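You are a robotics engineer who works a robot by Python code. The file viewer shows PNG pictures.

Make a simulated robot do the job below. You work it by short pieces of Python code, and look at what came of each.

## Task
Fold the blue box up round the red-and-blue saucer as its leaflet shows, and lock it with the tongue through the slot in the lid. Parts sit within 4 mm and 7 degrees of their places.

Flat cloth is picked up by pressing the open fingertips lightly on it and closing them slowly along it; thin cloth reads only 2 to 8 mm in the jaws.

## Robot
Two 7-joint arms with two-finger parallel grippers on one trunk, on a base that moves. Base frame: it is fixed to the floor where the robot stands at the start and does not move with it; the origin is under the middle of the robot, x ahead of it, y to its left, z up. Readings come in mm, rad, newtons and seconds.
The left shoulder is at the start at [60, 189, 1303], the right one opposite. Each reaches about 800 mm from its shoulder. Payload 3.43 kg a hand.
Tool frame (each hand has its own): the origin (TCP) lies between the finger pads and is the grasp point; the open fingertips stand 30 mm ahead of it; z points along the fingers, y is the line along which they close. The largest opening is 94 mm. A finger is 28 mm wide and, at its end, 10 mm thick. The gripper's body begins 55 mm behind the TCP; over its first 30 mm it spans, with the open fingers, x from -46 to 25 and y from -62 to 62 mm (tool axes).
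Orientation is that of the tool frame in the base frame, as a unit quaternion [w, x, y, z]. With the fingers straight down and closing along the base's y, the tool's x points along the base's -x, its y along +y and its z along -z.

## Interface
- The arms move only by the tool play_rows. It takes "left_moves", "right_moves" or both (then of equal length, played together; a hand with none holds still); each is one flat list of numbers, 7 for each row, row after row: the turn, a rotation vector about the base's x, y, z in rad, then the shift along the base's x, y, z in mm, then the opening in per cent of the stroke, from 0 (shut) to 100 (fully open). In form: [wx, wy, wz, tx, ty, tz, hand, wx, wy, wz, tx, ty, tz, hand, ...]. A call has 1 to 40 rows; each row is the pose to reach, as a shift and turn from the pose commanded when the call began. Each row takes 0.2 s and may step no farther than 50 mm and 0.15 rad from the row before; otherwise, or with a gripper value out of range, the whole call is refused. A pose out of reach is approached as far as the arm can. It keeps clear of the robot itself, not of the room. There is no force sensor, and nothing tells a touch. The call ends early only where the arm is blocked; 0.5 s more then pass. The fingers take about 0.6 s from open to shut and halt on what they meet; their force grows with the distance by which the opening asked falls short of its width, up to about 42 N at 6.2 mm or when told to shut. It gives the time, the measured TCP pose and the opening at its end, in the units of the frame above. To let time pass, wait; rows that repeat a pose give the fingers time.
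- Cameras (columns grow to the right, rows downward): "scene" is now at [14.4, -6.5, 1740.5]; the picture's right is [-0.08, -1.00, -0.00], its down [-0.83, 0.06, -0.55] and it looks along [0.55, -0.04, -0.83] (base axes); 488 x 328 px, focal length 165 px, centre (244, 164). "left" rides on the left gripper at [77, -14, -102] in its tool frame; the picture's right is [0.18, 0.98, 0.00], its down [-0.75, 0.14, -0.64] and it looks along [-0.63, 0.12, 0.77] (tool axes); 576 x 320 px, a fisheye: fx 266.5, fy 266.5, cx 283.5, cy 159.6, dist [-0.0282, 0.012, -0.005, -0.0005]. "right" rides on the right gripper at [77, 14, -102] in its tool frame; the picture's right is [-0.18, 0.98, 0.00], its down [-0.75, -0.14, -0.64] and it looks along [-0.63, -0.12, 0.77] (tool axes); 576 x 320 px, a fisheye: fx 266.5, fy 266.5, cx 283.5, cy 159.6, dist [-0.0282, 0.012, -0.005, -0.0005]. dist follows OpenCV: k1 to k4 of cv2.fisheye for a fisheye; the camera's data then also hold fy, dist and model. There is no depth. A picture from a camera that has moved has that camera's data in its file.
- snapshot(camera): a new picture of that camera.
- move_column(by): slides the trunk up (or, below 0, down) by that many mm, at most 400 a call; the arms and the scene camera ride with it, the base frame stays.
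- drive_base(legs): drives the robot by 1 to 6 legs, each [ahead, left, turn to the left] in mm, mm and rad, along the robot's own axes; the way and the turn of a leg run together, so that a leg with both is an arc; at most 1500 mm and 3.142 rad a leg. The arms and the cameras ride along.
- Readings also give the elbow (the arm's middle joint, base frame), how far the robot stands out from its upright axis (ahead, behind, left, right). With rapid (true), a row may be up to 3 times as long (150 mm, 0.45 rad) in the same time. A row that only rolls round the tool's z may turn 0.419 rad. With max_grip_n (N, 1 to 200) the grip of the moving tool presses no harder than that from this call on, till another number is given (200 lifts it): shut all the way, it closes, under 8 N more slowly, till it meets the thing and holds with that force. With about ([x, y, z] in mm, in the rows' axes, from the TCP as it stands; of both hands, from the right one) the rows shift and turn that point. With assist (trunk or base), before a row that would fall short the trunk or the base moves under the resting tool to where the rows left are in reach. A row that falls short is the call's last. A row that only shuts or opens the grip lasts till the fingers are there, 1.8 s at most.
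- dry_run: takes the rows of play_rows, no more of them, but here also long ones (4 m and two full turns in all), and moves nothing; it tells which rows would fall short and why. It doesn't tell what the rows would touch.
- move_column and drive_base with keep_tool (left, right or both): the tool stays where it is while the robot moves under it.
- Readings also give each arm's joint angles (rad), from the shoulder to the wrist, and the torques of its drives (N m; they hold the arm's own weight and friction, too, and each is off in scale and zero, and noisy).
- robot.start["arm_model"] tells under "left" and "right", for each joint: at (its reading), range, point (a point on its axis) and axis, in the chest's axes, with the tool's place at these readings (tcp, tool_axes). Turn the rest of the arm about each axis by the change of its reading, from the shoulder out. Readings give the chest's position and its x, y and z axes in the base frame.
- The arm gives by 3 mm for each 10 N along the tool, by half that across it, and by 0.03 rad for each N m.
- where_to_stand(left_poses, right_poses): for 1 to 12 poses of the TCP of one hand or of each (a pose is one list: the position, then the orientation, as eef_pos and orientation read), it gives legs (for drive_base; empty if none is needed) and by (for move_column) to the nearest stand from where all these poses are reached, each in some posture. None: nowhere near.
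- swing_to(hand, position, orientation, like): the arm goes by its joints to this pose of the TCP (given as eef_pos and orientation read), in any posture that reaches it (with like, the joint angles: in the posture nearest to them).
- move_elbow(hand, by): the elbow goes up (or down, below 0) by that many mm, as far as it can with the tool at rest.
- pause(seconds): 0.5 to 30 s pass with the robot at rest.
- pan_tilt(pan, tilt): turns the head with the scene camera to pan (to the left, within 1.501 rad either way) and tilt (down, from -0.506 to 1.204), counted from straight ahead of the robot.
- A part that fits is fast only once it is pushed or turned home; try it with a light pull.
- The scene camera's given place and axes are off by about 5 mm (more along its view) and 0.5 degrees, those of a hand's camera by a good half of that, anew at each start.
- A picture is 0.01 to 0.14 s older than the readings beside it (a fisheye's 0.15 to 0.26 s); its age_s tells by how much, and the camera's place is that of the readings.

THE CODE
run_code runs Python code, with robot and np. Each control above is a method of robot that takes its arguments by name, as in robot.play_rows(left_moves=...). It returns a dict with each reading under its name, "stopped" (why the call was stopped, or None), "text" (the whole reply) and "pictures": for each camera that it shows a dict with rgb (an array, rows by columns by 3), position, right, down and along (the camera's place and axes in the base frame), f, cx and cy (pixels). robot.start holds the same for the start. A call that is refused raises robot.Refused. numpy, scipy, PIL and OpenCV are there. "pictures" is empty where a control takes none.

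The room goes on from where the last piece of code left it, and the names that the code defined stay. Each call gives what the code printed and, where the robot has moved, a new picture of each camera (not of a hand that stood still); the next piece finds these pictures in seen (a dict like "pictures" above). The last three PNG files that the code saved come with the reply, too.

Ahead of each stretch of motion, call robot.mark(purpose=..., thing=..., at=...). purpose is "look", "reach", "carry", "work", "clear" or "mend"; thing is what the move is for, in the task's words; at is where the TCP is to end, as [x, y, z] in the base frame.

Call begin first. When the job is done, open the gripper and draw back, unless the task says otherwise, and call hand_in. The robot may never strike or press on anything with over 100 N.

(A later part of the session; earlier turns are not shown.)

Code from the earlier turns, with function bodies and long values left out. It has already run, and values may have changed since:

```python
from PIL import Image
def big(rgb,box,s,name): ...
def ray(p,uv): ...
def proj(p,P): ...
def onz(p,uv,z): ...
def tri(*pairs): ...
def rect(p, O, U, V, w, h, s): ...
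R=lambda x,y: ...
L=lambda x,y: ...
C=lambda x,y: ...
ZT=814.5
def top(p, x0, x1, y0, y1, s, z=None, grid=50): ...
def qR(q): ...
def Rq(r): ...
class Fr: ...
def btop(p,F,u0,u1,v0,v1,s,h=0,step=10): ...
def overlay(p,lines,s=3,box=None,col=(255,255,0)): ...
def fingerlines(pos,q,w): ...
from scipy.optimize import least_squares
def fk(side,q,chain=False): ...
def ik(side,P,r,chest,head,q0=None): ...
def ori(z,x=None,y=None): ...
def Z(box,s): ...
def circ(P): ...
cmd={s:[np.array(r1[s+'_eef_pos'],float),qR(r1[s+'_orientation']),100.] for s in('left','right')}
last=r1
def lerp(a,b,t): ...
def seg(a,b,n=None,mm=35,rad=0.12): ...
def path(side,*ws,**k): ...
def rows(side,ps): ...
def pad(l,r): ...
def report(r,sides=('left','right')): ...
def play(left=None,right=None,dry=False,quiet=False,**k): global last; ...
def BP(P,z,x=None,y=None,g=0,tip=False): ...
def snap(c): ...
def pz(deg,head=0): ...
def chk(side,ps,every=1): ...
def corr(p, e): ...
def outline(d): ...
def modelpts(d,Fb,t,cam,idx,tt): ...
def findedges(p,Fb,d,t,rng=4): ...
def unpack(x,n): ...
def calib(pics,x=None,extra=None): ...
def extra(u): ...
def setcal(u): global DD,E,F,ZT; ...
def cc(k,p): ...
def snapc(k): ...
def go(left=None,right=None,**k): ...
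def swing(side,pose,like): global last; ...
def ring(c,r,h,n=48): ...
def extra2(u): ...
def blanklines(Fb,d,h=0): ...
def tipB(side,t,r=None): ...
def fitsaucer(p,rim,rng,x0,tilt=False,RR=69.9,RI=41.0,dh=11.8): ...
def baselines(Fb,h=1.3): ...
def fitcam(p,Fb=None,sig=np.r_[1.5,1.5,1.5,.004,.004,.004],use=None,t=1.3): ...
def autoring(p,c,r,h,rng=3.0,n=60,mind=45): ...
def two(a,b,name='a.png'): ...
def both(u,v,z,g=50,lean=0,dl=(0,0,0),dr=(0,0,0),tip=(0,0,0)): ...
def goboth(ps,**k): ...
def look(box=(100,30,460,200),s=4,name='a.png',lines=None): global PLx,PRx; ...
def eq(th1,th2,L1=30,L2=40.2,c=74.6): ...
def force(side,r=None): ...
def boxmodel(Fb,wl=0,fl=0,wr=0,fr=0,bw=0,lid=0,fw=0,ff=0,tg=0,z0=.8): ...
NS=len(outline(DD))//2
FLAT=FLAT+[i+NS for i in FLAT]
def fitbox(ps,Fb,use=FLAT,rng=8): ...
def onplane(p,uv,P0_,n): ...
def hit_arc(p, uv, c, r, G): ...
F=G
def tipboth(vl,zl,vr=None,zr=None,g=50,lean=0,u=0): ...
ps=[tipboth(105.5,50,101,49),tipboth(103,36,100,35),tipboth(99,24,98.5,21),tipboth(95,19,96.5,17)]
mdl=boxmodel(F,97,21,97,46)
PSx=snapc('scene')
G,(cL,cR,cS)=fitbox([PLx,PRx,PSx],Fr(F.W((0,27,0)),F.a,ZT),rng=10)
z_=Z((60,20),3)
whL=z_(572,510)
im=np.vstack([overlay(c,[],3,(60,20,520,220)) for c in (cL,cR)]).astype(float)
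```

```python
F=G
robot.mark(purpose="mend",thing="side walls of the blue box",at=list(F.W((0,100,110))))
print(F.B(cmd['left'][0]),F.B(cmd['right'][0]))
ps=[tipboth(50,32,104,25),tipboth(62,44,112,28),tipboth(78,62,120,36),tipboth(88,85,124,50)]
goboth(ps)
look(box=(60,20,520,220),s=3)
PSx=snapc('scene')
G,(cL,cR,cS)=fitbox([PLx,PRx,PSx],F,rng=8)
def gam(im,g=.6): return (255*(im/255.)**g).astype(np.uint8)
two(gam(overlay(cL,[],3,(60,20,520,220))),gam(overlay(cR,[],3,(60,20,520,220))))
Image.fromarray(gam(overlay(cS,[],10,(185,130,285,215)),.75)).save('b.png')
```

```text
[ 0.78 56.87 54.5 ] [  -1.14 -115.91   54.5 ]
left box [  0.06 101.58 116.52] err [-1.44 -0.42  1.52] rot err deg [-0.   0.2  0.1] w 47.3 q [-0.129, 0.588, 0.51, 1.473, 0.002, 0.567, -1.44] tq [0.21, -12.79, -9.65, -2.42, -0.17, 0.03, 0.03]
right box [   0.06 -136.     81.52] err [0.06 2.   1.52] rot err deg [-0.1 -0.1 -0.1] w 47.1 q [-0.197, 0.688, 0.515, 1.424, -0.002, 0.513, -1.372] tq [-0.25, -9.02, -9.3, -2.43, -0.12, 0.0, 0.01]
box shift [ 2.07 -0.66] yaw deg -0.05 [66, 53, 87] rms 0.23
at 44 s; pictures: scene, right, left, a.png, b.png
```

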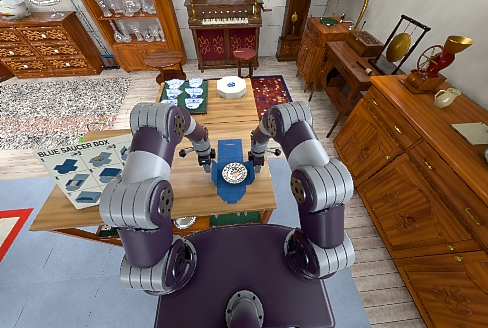

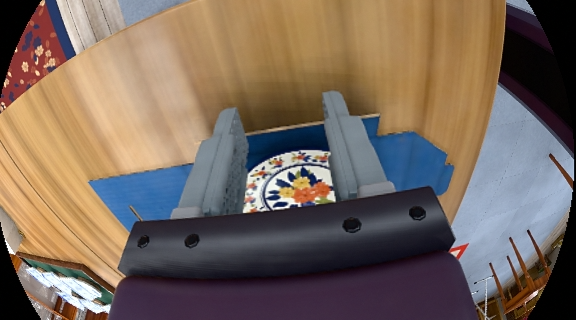

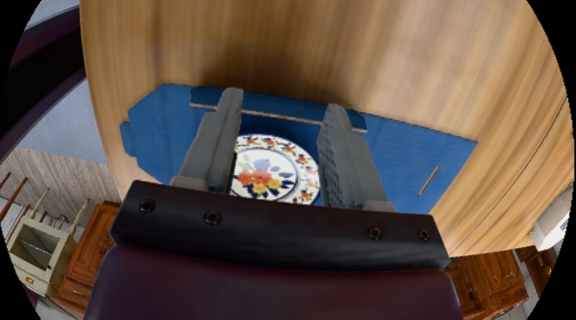

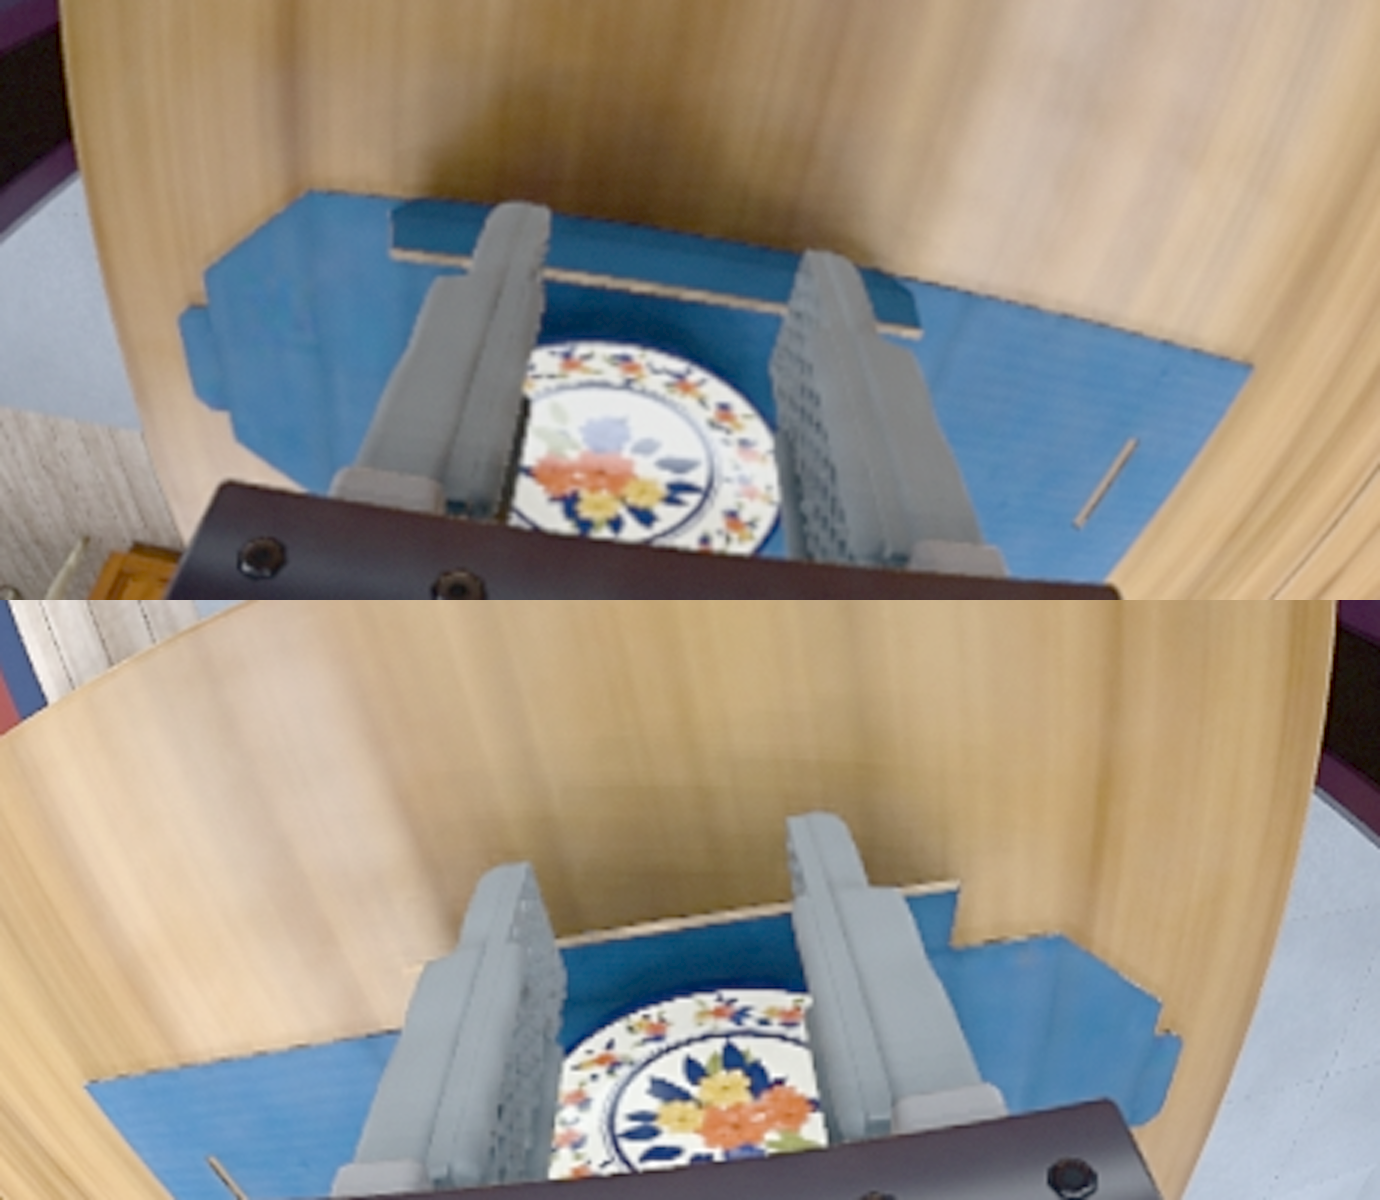

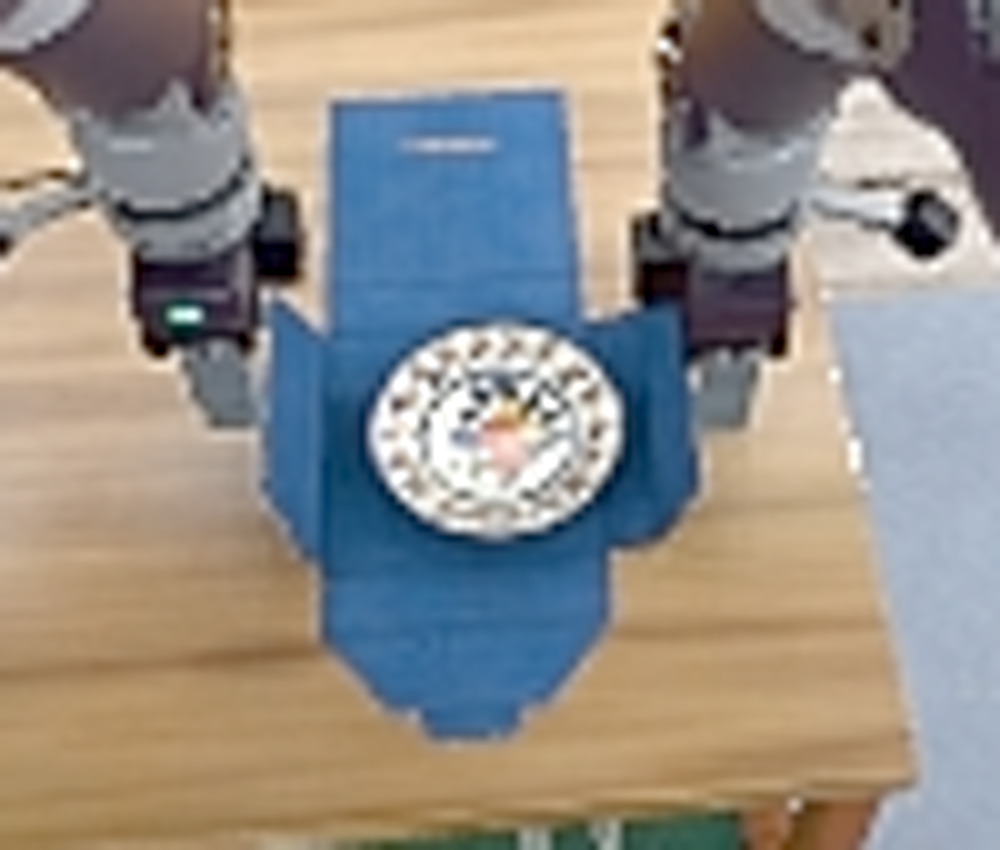

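```python
F=G
z_=Z((60,20),3)
print('L wall top',G.B(onplane(cL,z_(390,212),G.W((-73.4,0,0)),G.u)),G.B(onplane(cL,z_(914,293),G.W((73.4,0,0)),G.u)))
print('L flap',G.B(onplane(cL,z_(391,254),G.W((-62,0,0)),G.u)),G.B(onplane(cL,z_(921,333),G.W((62,0,0)),G.u)))
print('R flap',G.B(onplane(cR,z_(959,284),G.W((-62,0,0)),G.u)),G.B(onplane(cR,z_(405,372),G.W((62,0,0)),G.u)))
zs=Z((185,130),10)
for nm,uv,u in (('Lflap near',(262,490),-62),('Lflap far',(272,298),62),('Lwall near',(312,562),-73.4),('Rflap near',(700,490),-62),('Rflap far',(678,305),62),('Rwall near',(655,543),-73.4),('Rwall far',(628,318),73.4)):
    print(nm,G.B(onplane(cS,zs(*uv),G.W((u,0,0)),G.u)))
print(tri((cL,z_(391,254)),(cS,zs(262,490)))[1],G.B(tri((cL,z_(391,254)),(cS,zs(262,490)))[0]),G.B(tri((cR,z_(959,284)),(cS,zs(700,490)))[0]))
rR=autoring(cR,(-2,-22),41,7.5,5);rL=autoring(cL,(-2,-22),41,7.5,5)
for h in (7,8,9): print(h,circ(F.B(onz(cR,rR,ZT+h))),circ(F.B(onz(cL,rL,ZT+h))))
```

```text
L wall top [[-73.4   84.09  28.15]] [[73.4  84.83 29.21]]
L flap [[-62.    92.91  64.7 ]] [[62.   93.78 65.27]]
R flap [[ -62.   -124.36   43.19]] [[  62.   -122.8    41.49]]
Lflap near [[-62.    94.27  71.89]]
Lflap far [[62.   94.84 59.31]]
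Lwall near [[-73.4   78.14  12.71]]
Rflap near [[ -62.   -123.13   39.89]]
Rflap far [[  62.   -125.77   27.5 ]]
Rwall near [[-73.4  -99.91   6.14]]
Rwall far [[ 73.4  -99.2    1.09]]
[0.5191949074313718, 0.07267630293524932] [-60.55  95.08  68.79] [ -62.67 -122.99   41.12]
7 (array([ -1.38, -20.99]), np.float64(39.65531097024248), np.float64(1.1543801587705755)) (array([ -3.02, -22.19]), np.float64(40.99137235880873), np.float64(0.7927007053169061))
8 (array([ -1.46, -22.09]), np.float64(39.42942975769532), np.float64(1.1478046766063081)) (array([ -3.08, -21.2 ]), np.float64(40.79587243975665), np.float64(0.788920082351526))
9 (array([ -1.55, -23.2 ]), np.float64(39.20354854514823), np.float64(1.1412291944420347)) (array([ -3.14, -20.22]), np.float64(40.600372520704546), np.float64(0.7851394593861476))
at 44 s; pictures: none, as the robot has not moved
```

```python
def LT(u,v,z,g=50,lean=0,tip=(0,0,30)): return both(u,v,z,g,lean,dl=(1,0,0),tip=tip)[0]
def RT(u,v,z,g=50,lean=0,tip=(0,0,30)): return both(u,-v,z,g,lean,tip=tip)[1]
robot.mark(purpose="work",thing="left side flap of the blue box",at=list(F.W((0,76,58))))
pl=[LT(0,v,z) for v,z in ((96,76),(95,68),(92,63),(89,57),(86,50),(83,43))]
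pr=path('right',RT(0,-128,4,tip=(-14,0,30)),n=6)
pr=[RT(0,-128,44,tip=(-14,0,30))]+seg(RT(0,-128,44,tip=(-14,0,30)),RT(0,-128,6,tip=(-14,0,30)),5)
go(left=pl,right=pr)
def survey(F_=None,use=FLAT,box=(60,20,520,220),sbox=(185,130,285,215),lines=None,g=.6):
    global PLx,PRx,PSx,cL,cR,cS,G
    PLx,PRx,PSx=snapc('left'),snapc('right'),snapc('scene')
    G,(cL,cR,cS)=fitbox([PLx,PRx,PSx],F_ or F,use=use)
    ln=boxmodel(G,*lines) if lines is not None else []
    two(gam(overlay(cL,ln,3,box),g),gam(overlay(cR,ln,3,box),g))
    Image.fromarray(gam(overlay(cS,[],10,sbox),.75)).save('b.png')
survey()
```

```text
left box [ 0.17 84.04 72.62] err [-0.83  1.04 -0.38] rot err deg [0.  0.  0.1] w 46.8 q [-0.176, 0.707, 0.527, 1.398, 0.0, 0.508, -1.393] tq [0.42, -11.8, -8.74, -2.21, -0.01, -0.13, -0.07]
right box [  -0.81 -142.25   36.62] err [-0.81 -0.25  0.62] rot err deg [-0.1 -0.1 -0. ] w 47.1 q [-0.183, 0.801, 0.536, 1.356, -0.002, 0.447, -1.384] tq [-0.39, -9.23, -8.94, -2.24, -0.06, -0.05, -0.04]
box shift [ 0.13 -1.16] yaw deg -0.09 [64, 52, 79] rms 0.25
at 46 s; pictures: scene, right, left, a.png, b.png
```

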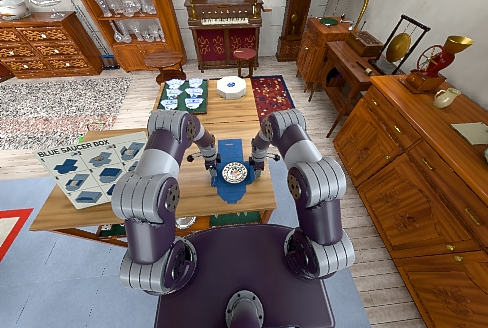

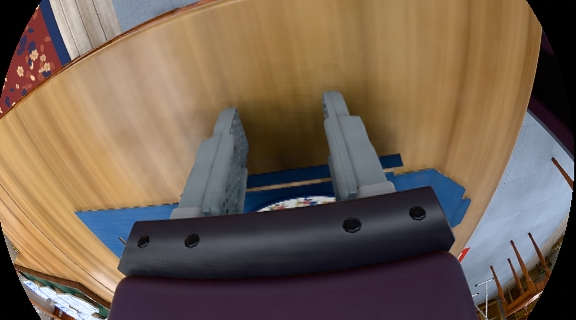

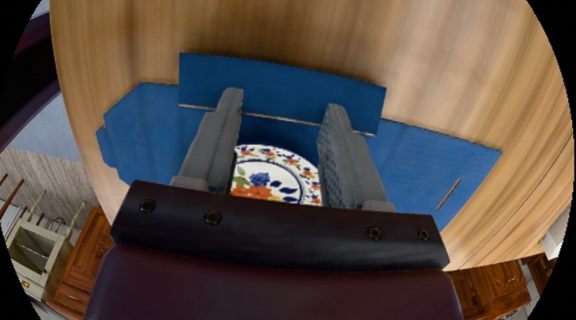

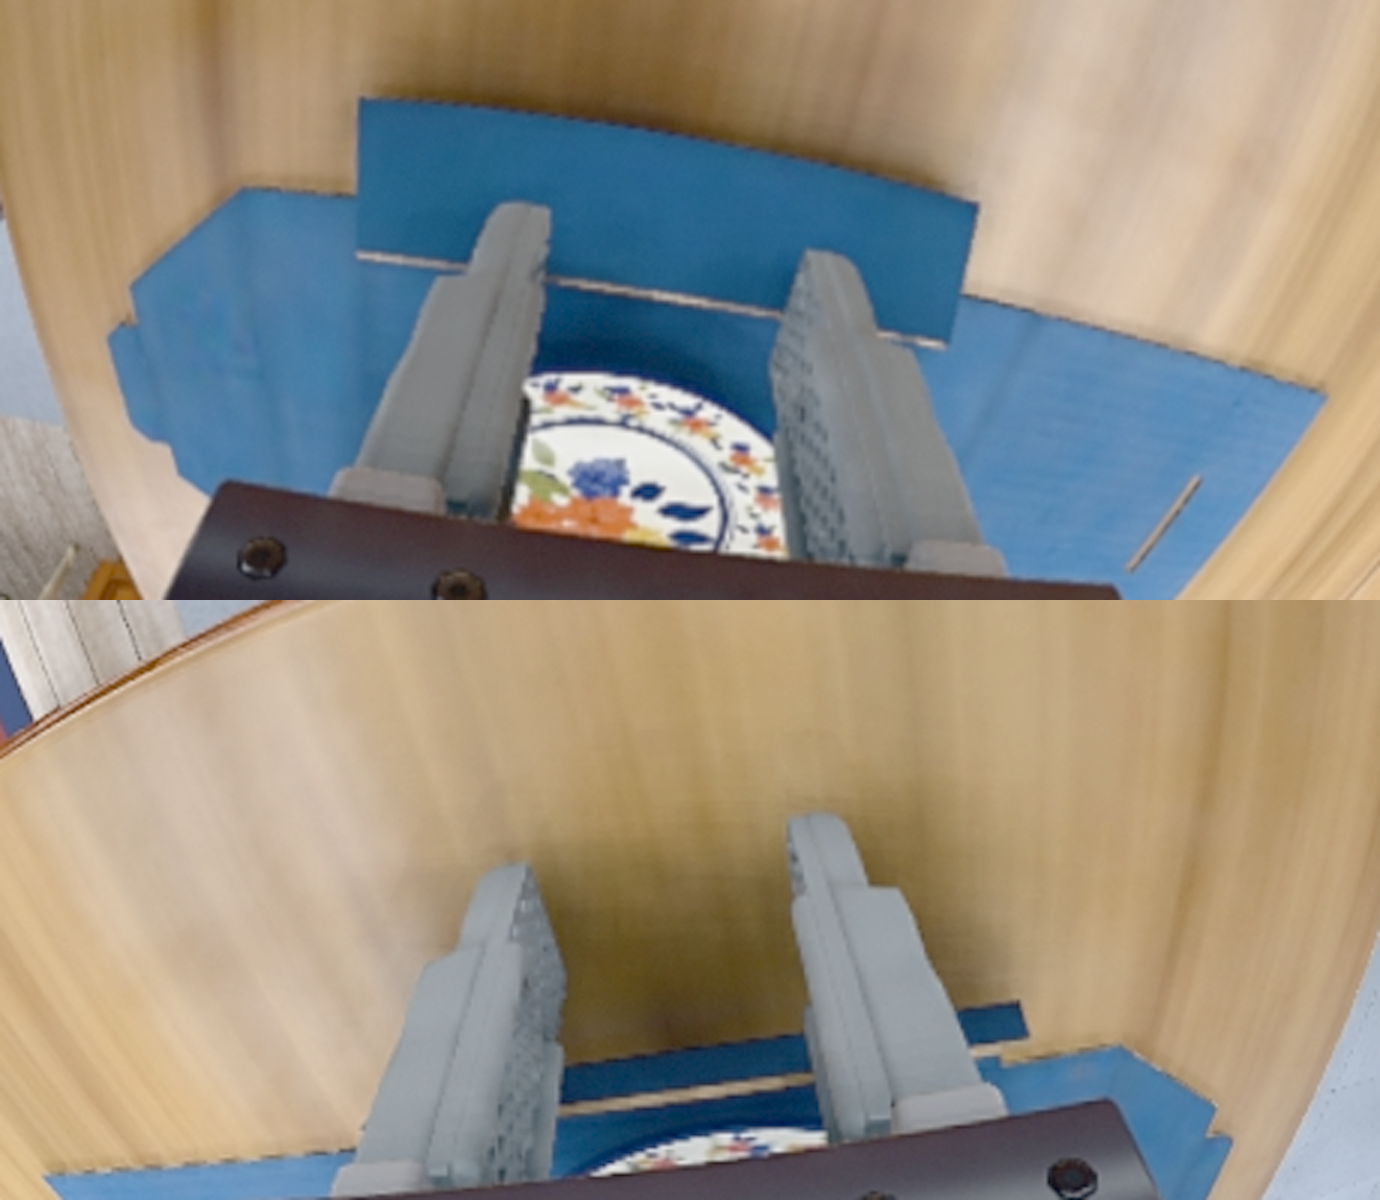

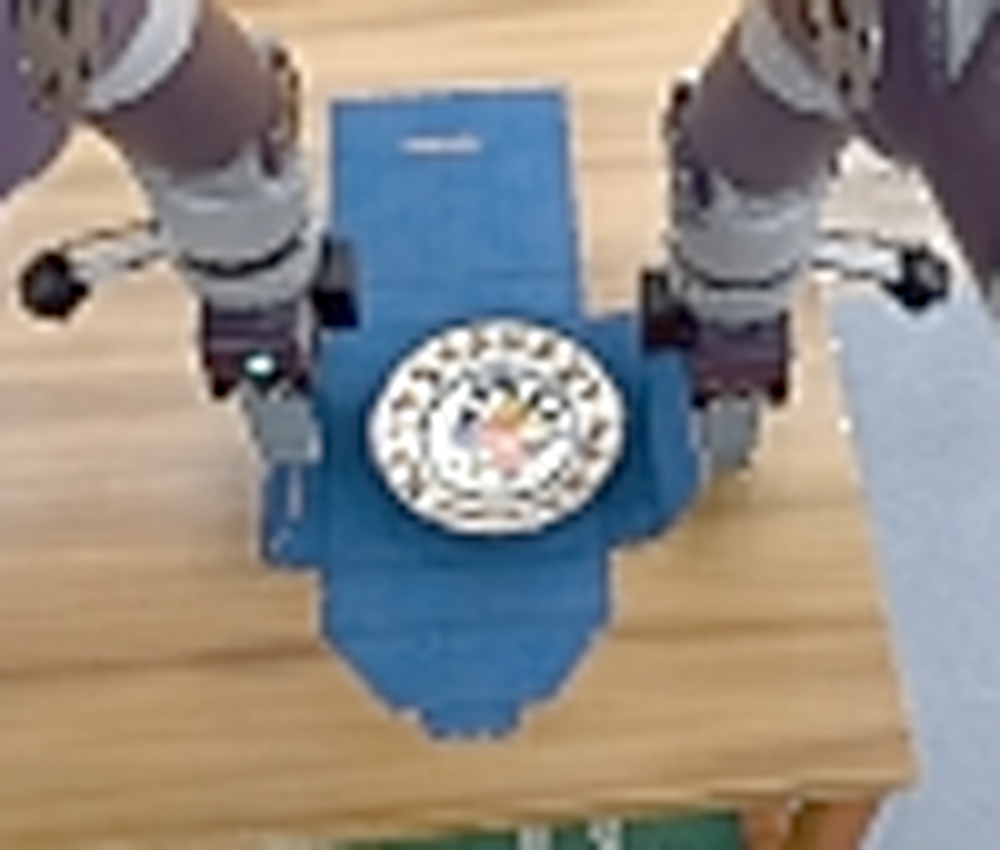

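```python
z_=Z((60,20),3)
print('L wall top',G.B(onplane(cL,z_(360,99),G.W((-73.4,0,0)),G.u)),G.B(onplane(cL,z_(978,204),G.W((73.4,0,0)),G.u)))
print('L flap',G.B(onplane(cL,z_(358,257),G.W((-62,0,0)),G.u)),G.B(onplane(cL,z_(945,345),G.W((62,0,0)),G.u)))
print('R wall',G.B(onplane(cR,z_(1019,401),G.W((-73.4,0,0)),G.u)),'R flap',G.B(onplane(cR,z_(1029,443),G.W((-62,0,0)),G.u)))
go(left=[LT(0,v,z) for v,z in ((79,37),(75,31),(71.5,26),(70,23.5))])
survey()
```

```text
L wall top [[-73.4  103.03   7.18]] [[ 73.4  102.62   5.78]]
L flap [[-62.    81.62  40.92]] [[62.   81.24 39.14]]
R wall [[ -73.4  -103.94    9.68]] R flap [[ -62.   -122.85   41.89]]
left box [ 0.36 68.32 54.42] err [-0.64 -1.68  0.92] rot err deg [0.  0.  0.1] w 46.8 q [-0.209, 0.763, 0.531, 1.361, 0.0, 0.485, -1.36] tq [0.79, -12.69, -8.65, -1.89, -0.11, 0.04, -0.06]
box shift [ 0.66 -1.19] yaw deg -0.09 [68, 52, 74] rms 0.27
at 47 s; pictures: scene, left, a.png, b.png
```

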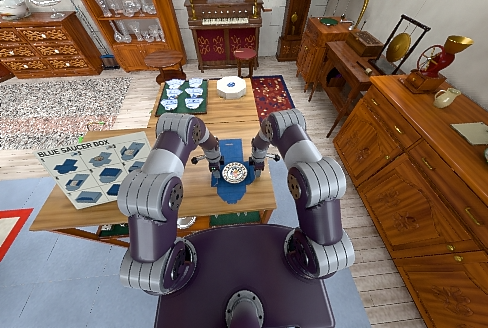

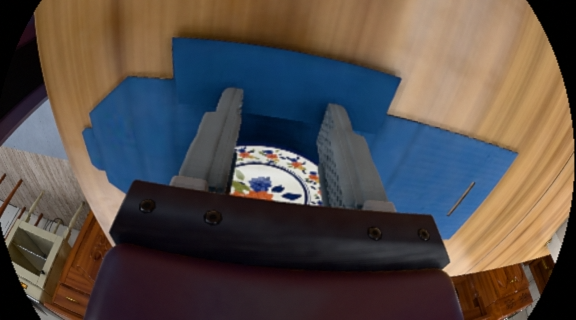

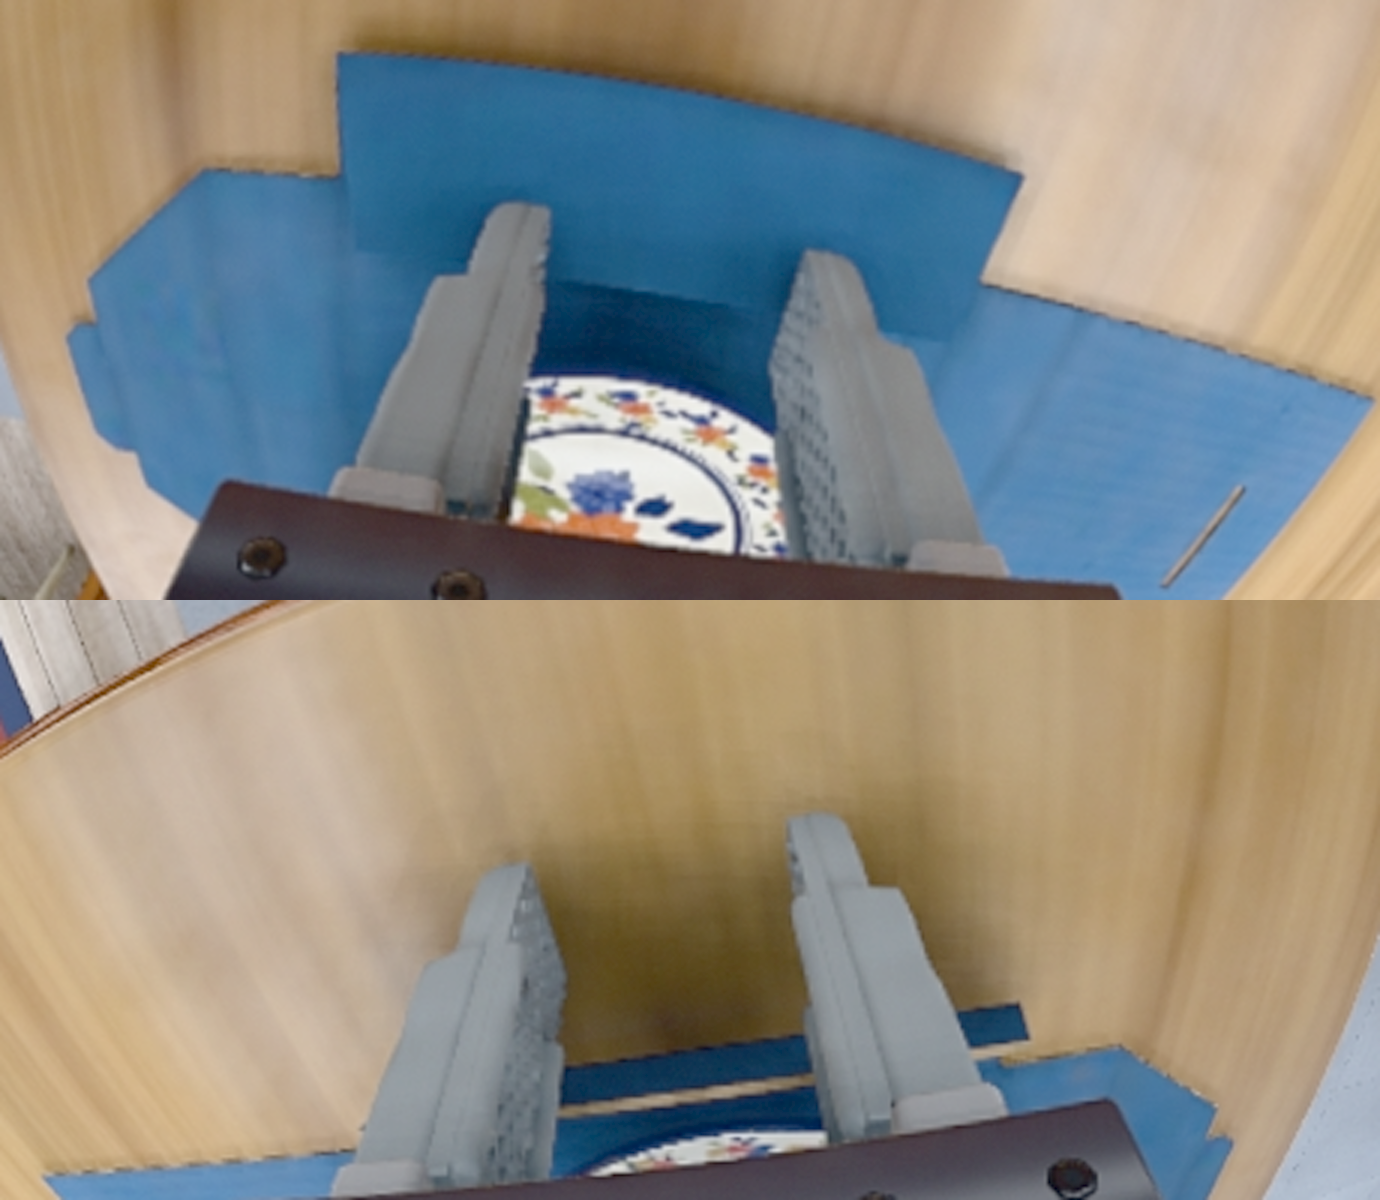

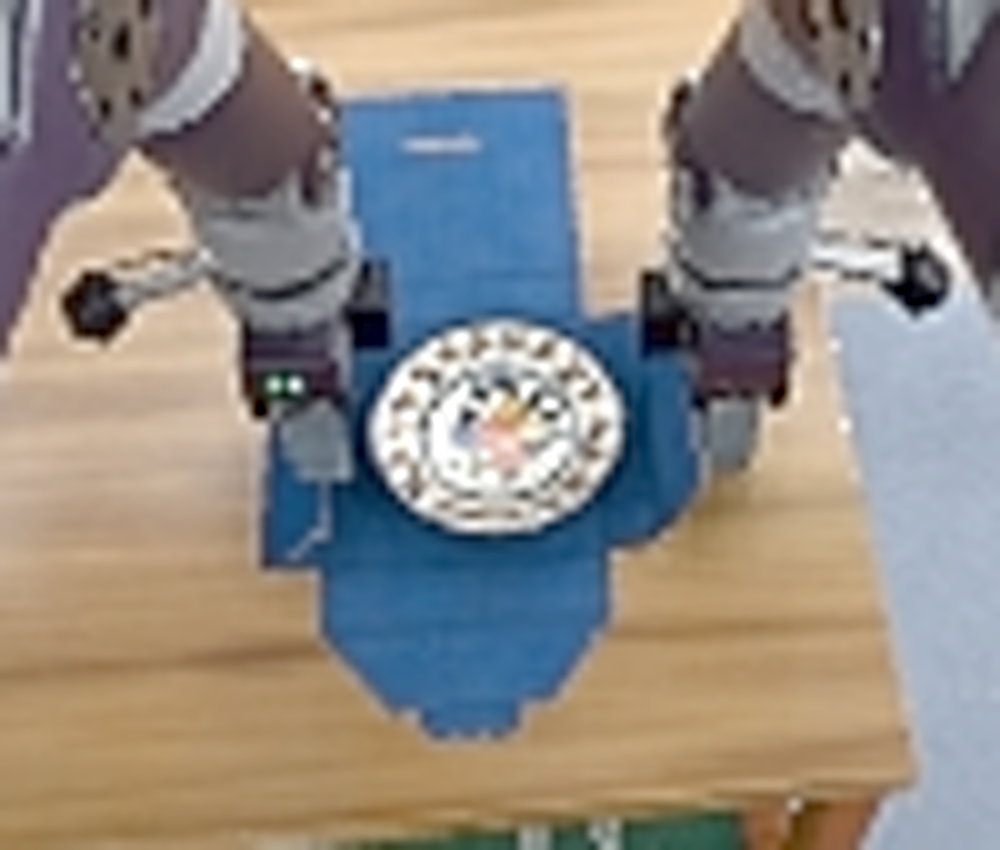

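```python
go(left=[LT(0,v,z) for v,z in ((72,32),(75,44),(82,58),(100,68),(122,66))])
survey()
```

```text
left box [  0.94 124.48  96.12] err [-0.06  2.48  0.12] rot err deg [-0.   0.2  0.1] w 46.8 q [-0.084, 0.634, 0.525, 1.449, 0.003, 0.532, -1.489] tq [0.25, -12.37, -9.7, -2.96, -0.14, -0.11, -0.04]
box shift [-0.73  0.3 ] yaw deg 0.11 [55, 52, 99] rms 0.23
at 48 s; pictures: scene, left, a.png, b.png
```

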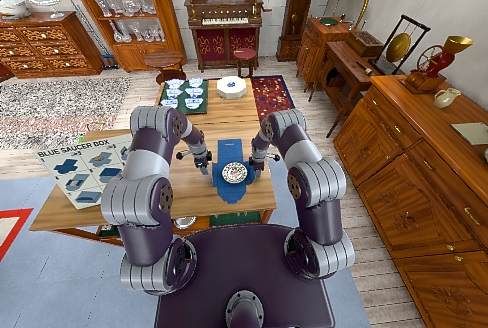

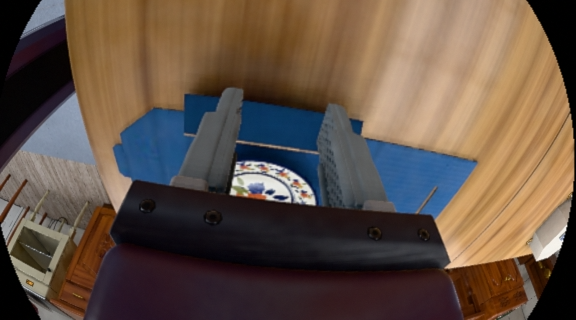

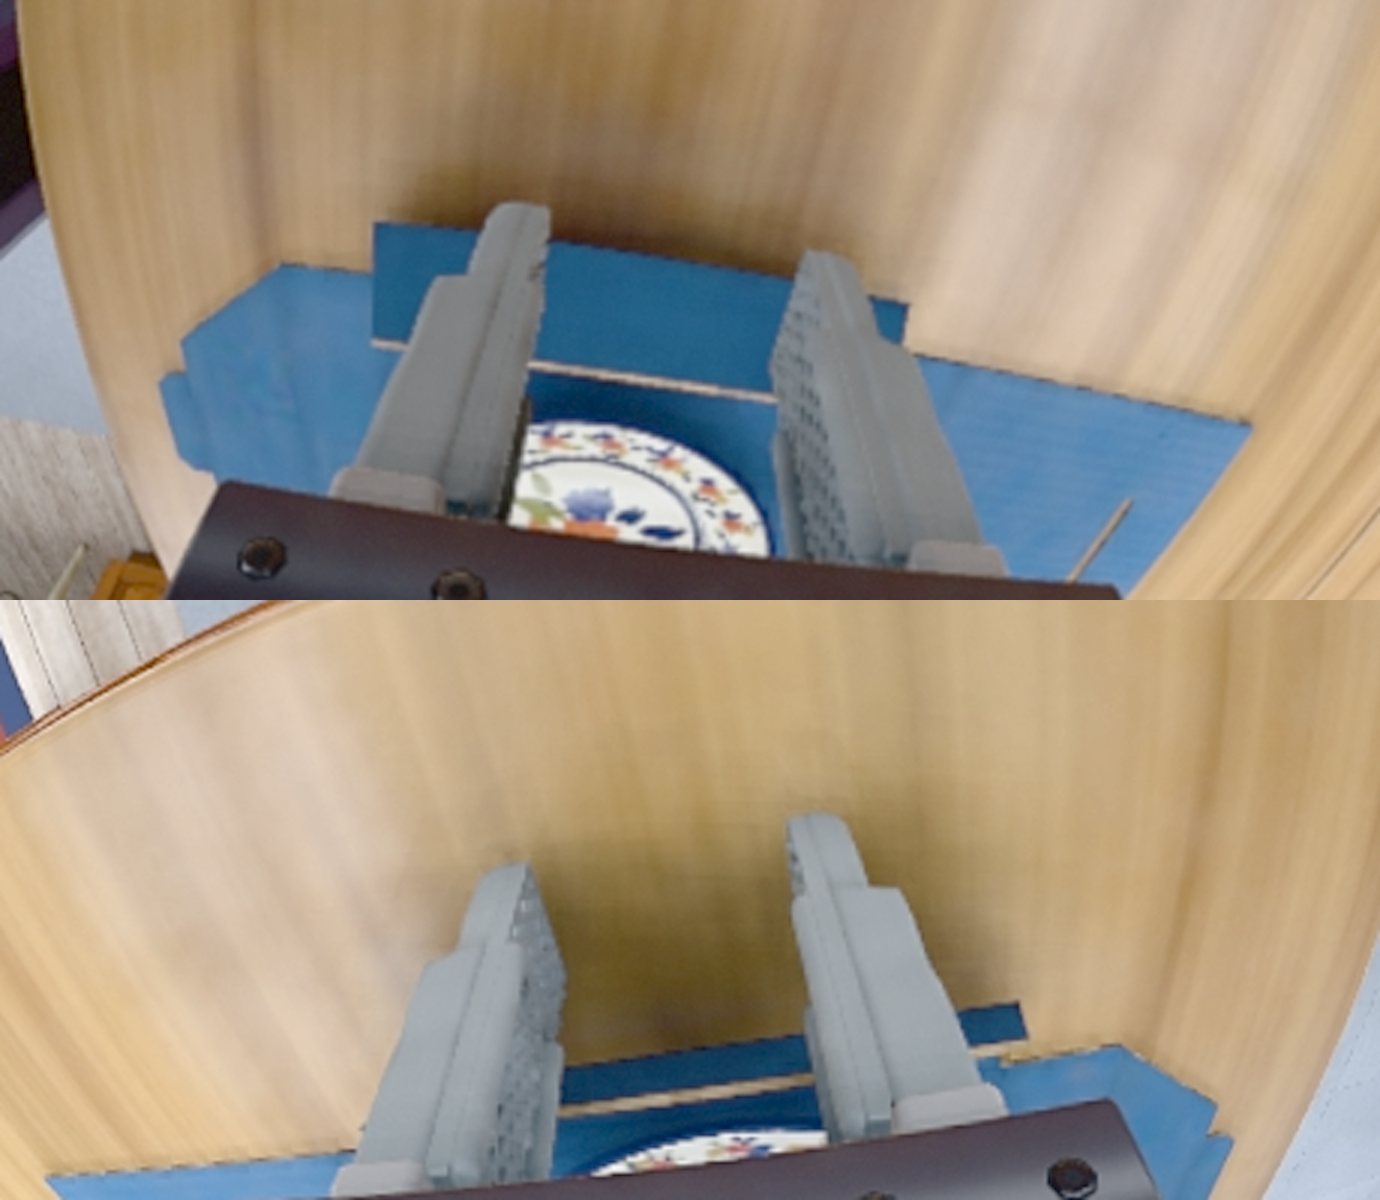

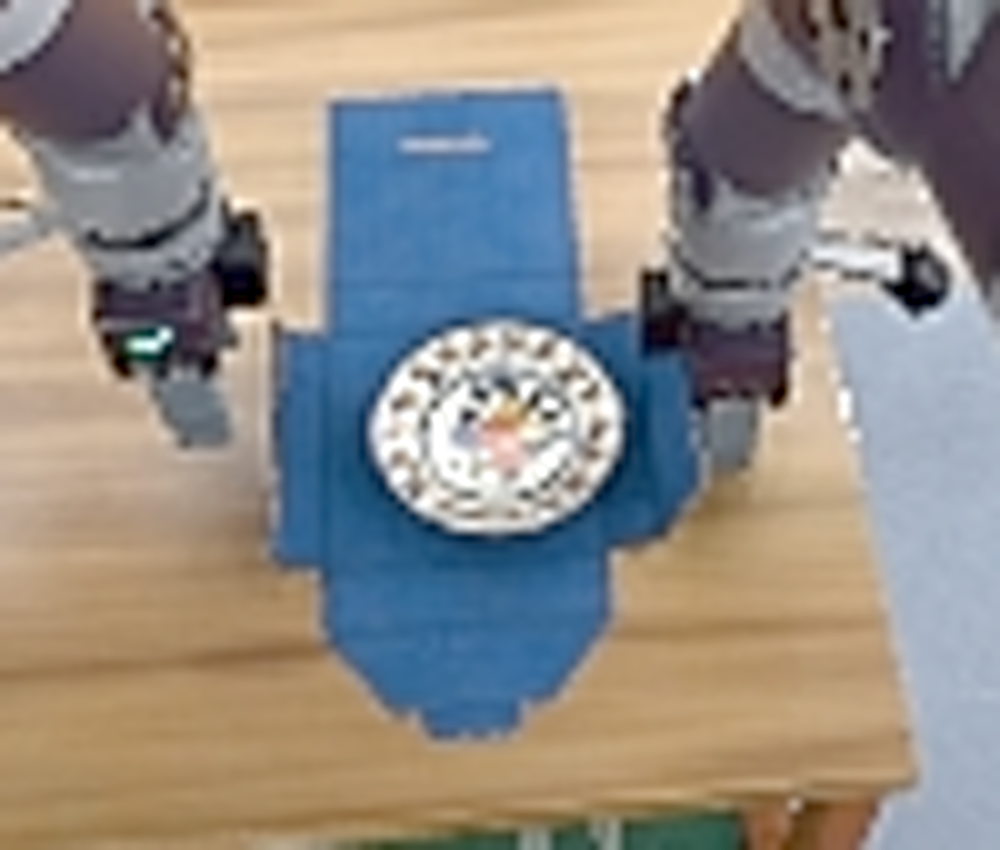

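```python
def sideang(c,wall,flap,sg):
    W_=[G.B(onplane(c,uv,G.W((u,0,0)),G.u))[0] for uv,u in wall];Fl=[G.B(onplane(c,uv,G.W((u,0,0)),G.u))[0] for uv,u in flap]
    def f(x):
        o=[];a,b=np.radians(x[0]),np.radians(x[0]+x[1]);w=np.array([74.6+30*np.cos(a),.8+30*np.sin(a)]);t=w+40.2*np.array([np.cos(b),np.sin(b)])
        for uv,u in wall:o+=list(proj(c,G.W((u,sg*w[0],w[1])))[0]-uv)
        for uv,u in flap:o+=list(proj(c,G.W((u,sg*t[0],t[1])))[0]-uv)
        return np.array(o)
    s=least_squares(f,[40,60]);print(W_,Fl,s.x,np.std(s.fun))
sideang(cL,[(z_(375,223),-73.4),(z_(908,304),73.4)],[(z_(374,343),-62)],1)
```

```text
[array([-73.4 ,  98.99,  13.76]), array([73.4 , 99.71, 14.63])] [array([-62.  ,  88.01,  51.42])] [29.68 75.8 ] 0.678659221699389
at 48 s; pictures: none, as the robot has not moved
```

```python
F=Fr(F.W((0,-0.5,0)),F.a,ZT)
robot.mark(purpose="work",thing="left side wall of the blue box",at=list(F.W((0,89,33))))
IN=(-14,0,30)
pl=[LT(0,v,z,tip=IN) for v,z in ((110,45),(108,22),(106,8),(103,3),(101.5,2.5))]
pr=[RT(0,v,z,tip=IN) for v,z in ((-124,3),(-118,1.2),(-112,1),(-107,1),(-104.8,1))]
for t,z in ((36,4.5),(44,7.5),(53,10.5),(62,12),(71,11),(80,7),(87,3.5),(90,2.5)):
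    pl.append(LT(0,75.4+30*np.cos(np.radians(t))-(1.2 if t<85 else .4),z,tip=IN))
go(left=pl,right=pr)
survey(lines=(90,76,12,78))
```

```text
left box [ 1.14 89.6  32.12] err [ 0.14  0.6  -0.38] rot err deg [0.  0.3 0.1] w 46.8 q [-0.164, 0.812, 0.546, 1.333, -0.002, 0.449, -1.403] tq [-0.61, -13.15, -8.79, -1.81, 0.08, -0.09, 0.0]
right box [  -1.29 -116.45   32.92] err [-1.29  2.35  1.92] rot err deg [-0.1 -0.1 -0. ] w 47.1 q [-0.239, 0.826, 0.529, 1.333, -0.002, 0.454, -1.332] tq [-0.43, -9.32, -9.24, -2.44, 0.01, -0.04, 0.01]
box shift [-0.95  0.22] yaw deg 0.06 [63, 56, 74] rms 0.3
at 51 s; pictures: scene, right, left, a.png, b.png
```

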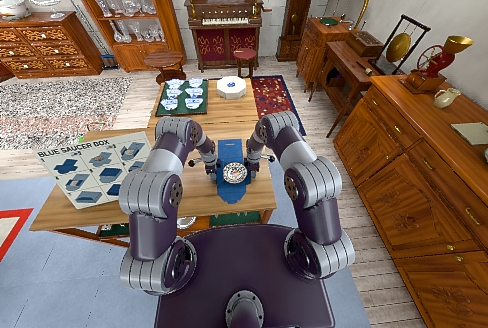

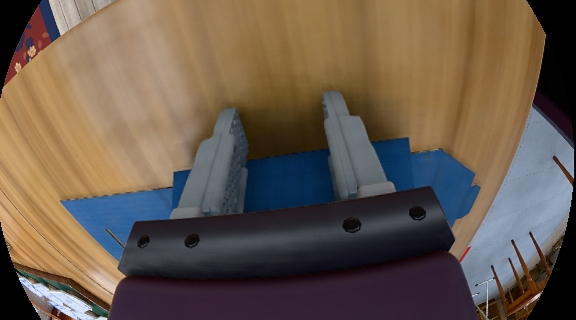

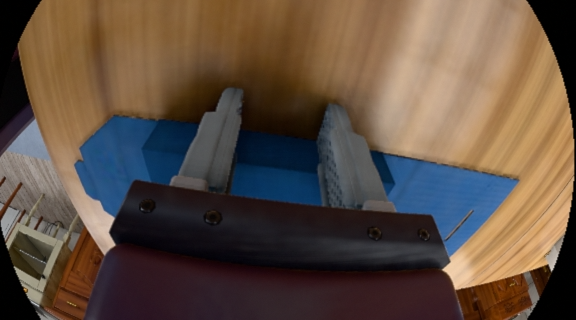

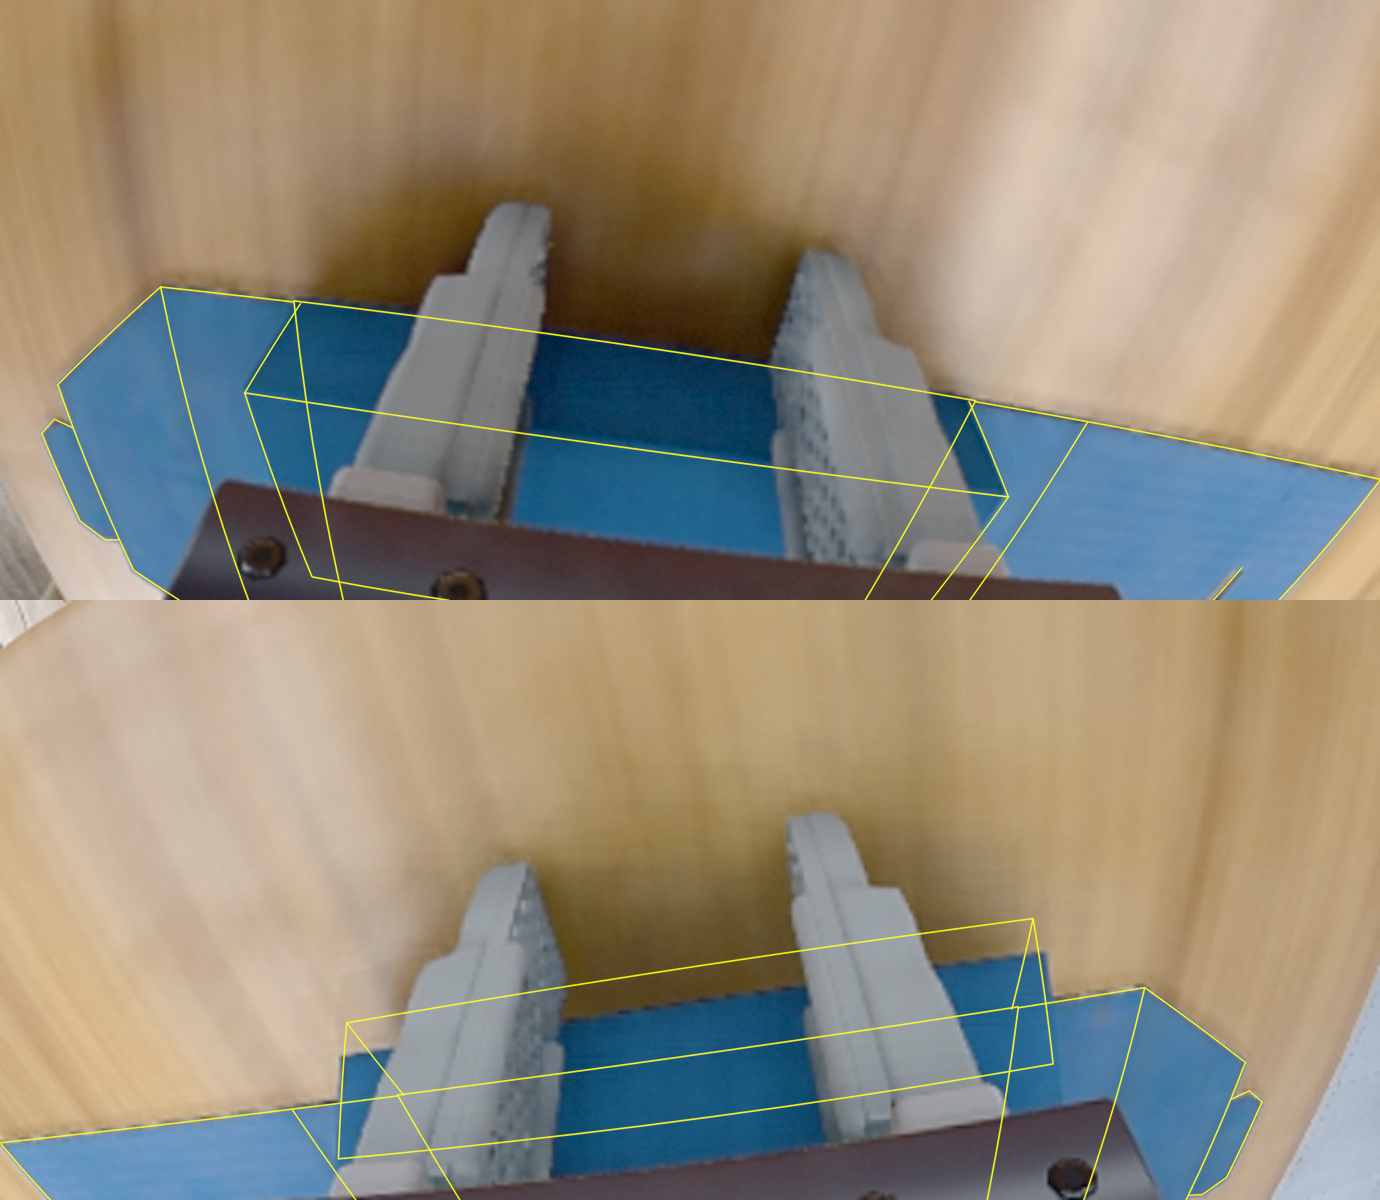

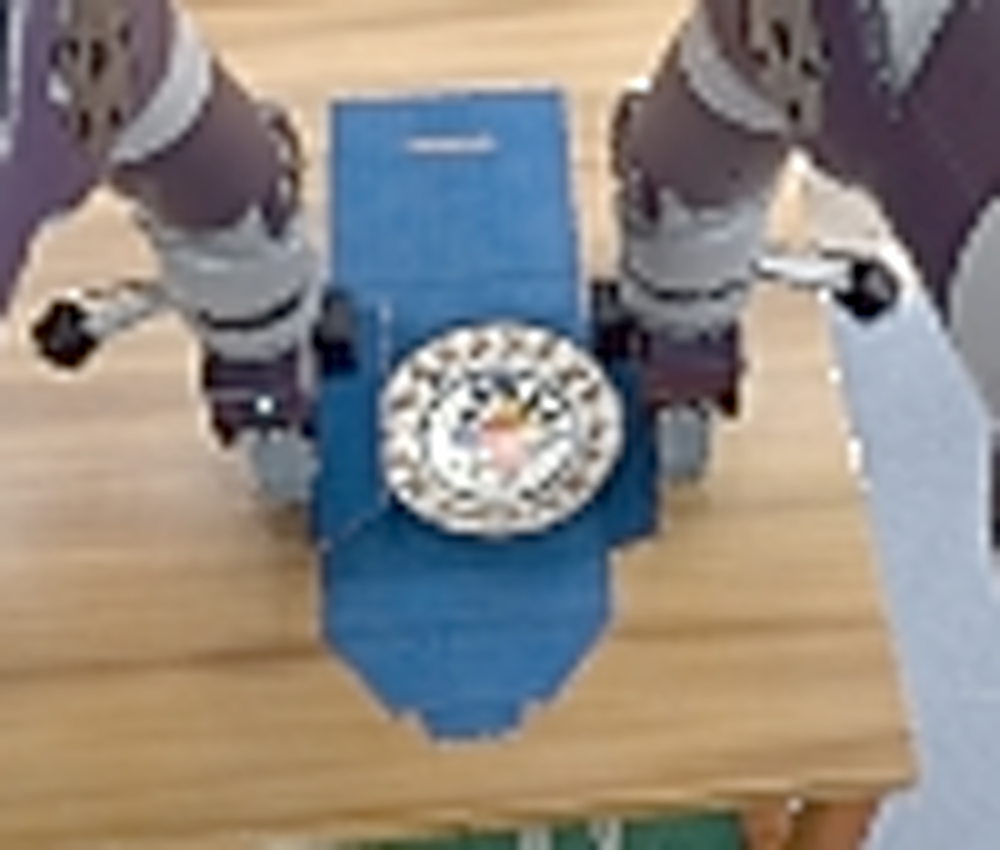

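```python
robot.mark(purpose="work",thing="right side wall of the blue box",at=list(F.W((0,-89,50))))
pr=[]
for t in (32,39,46,53,60,67,74,81,87,91):
    a=np.radians(t);pr.append(RT(0,-(75.4+30*np.cos(a))-(.8 if t<70 else 1.5),30*np.sin(a)-11.5,tip=IN))
go(right=pr)
survey(lines=(90,76,90,43))
```

```text
right box [ -0.28 -91.19  49.22] err [-0.28 -0.81  0.72] rot err deg [-0.2 -0.   0.3] w 47.2 q [-0.3, 0.806, 0.504, 1.326, -0.009, 0.503, -1.267] tq [-1.79, -9.69, -10.73, -3.74, 0.36, -0.47, 0.07]
box shift [-0.38  2.07] yaw deg 0.54 [63, 65, 50] rms 0.33
at 53 s; pictures: scene, right, a.png, b.png
```

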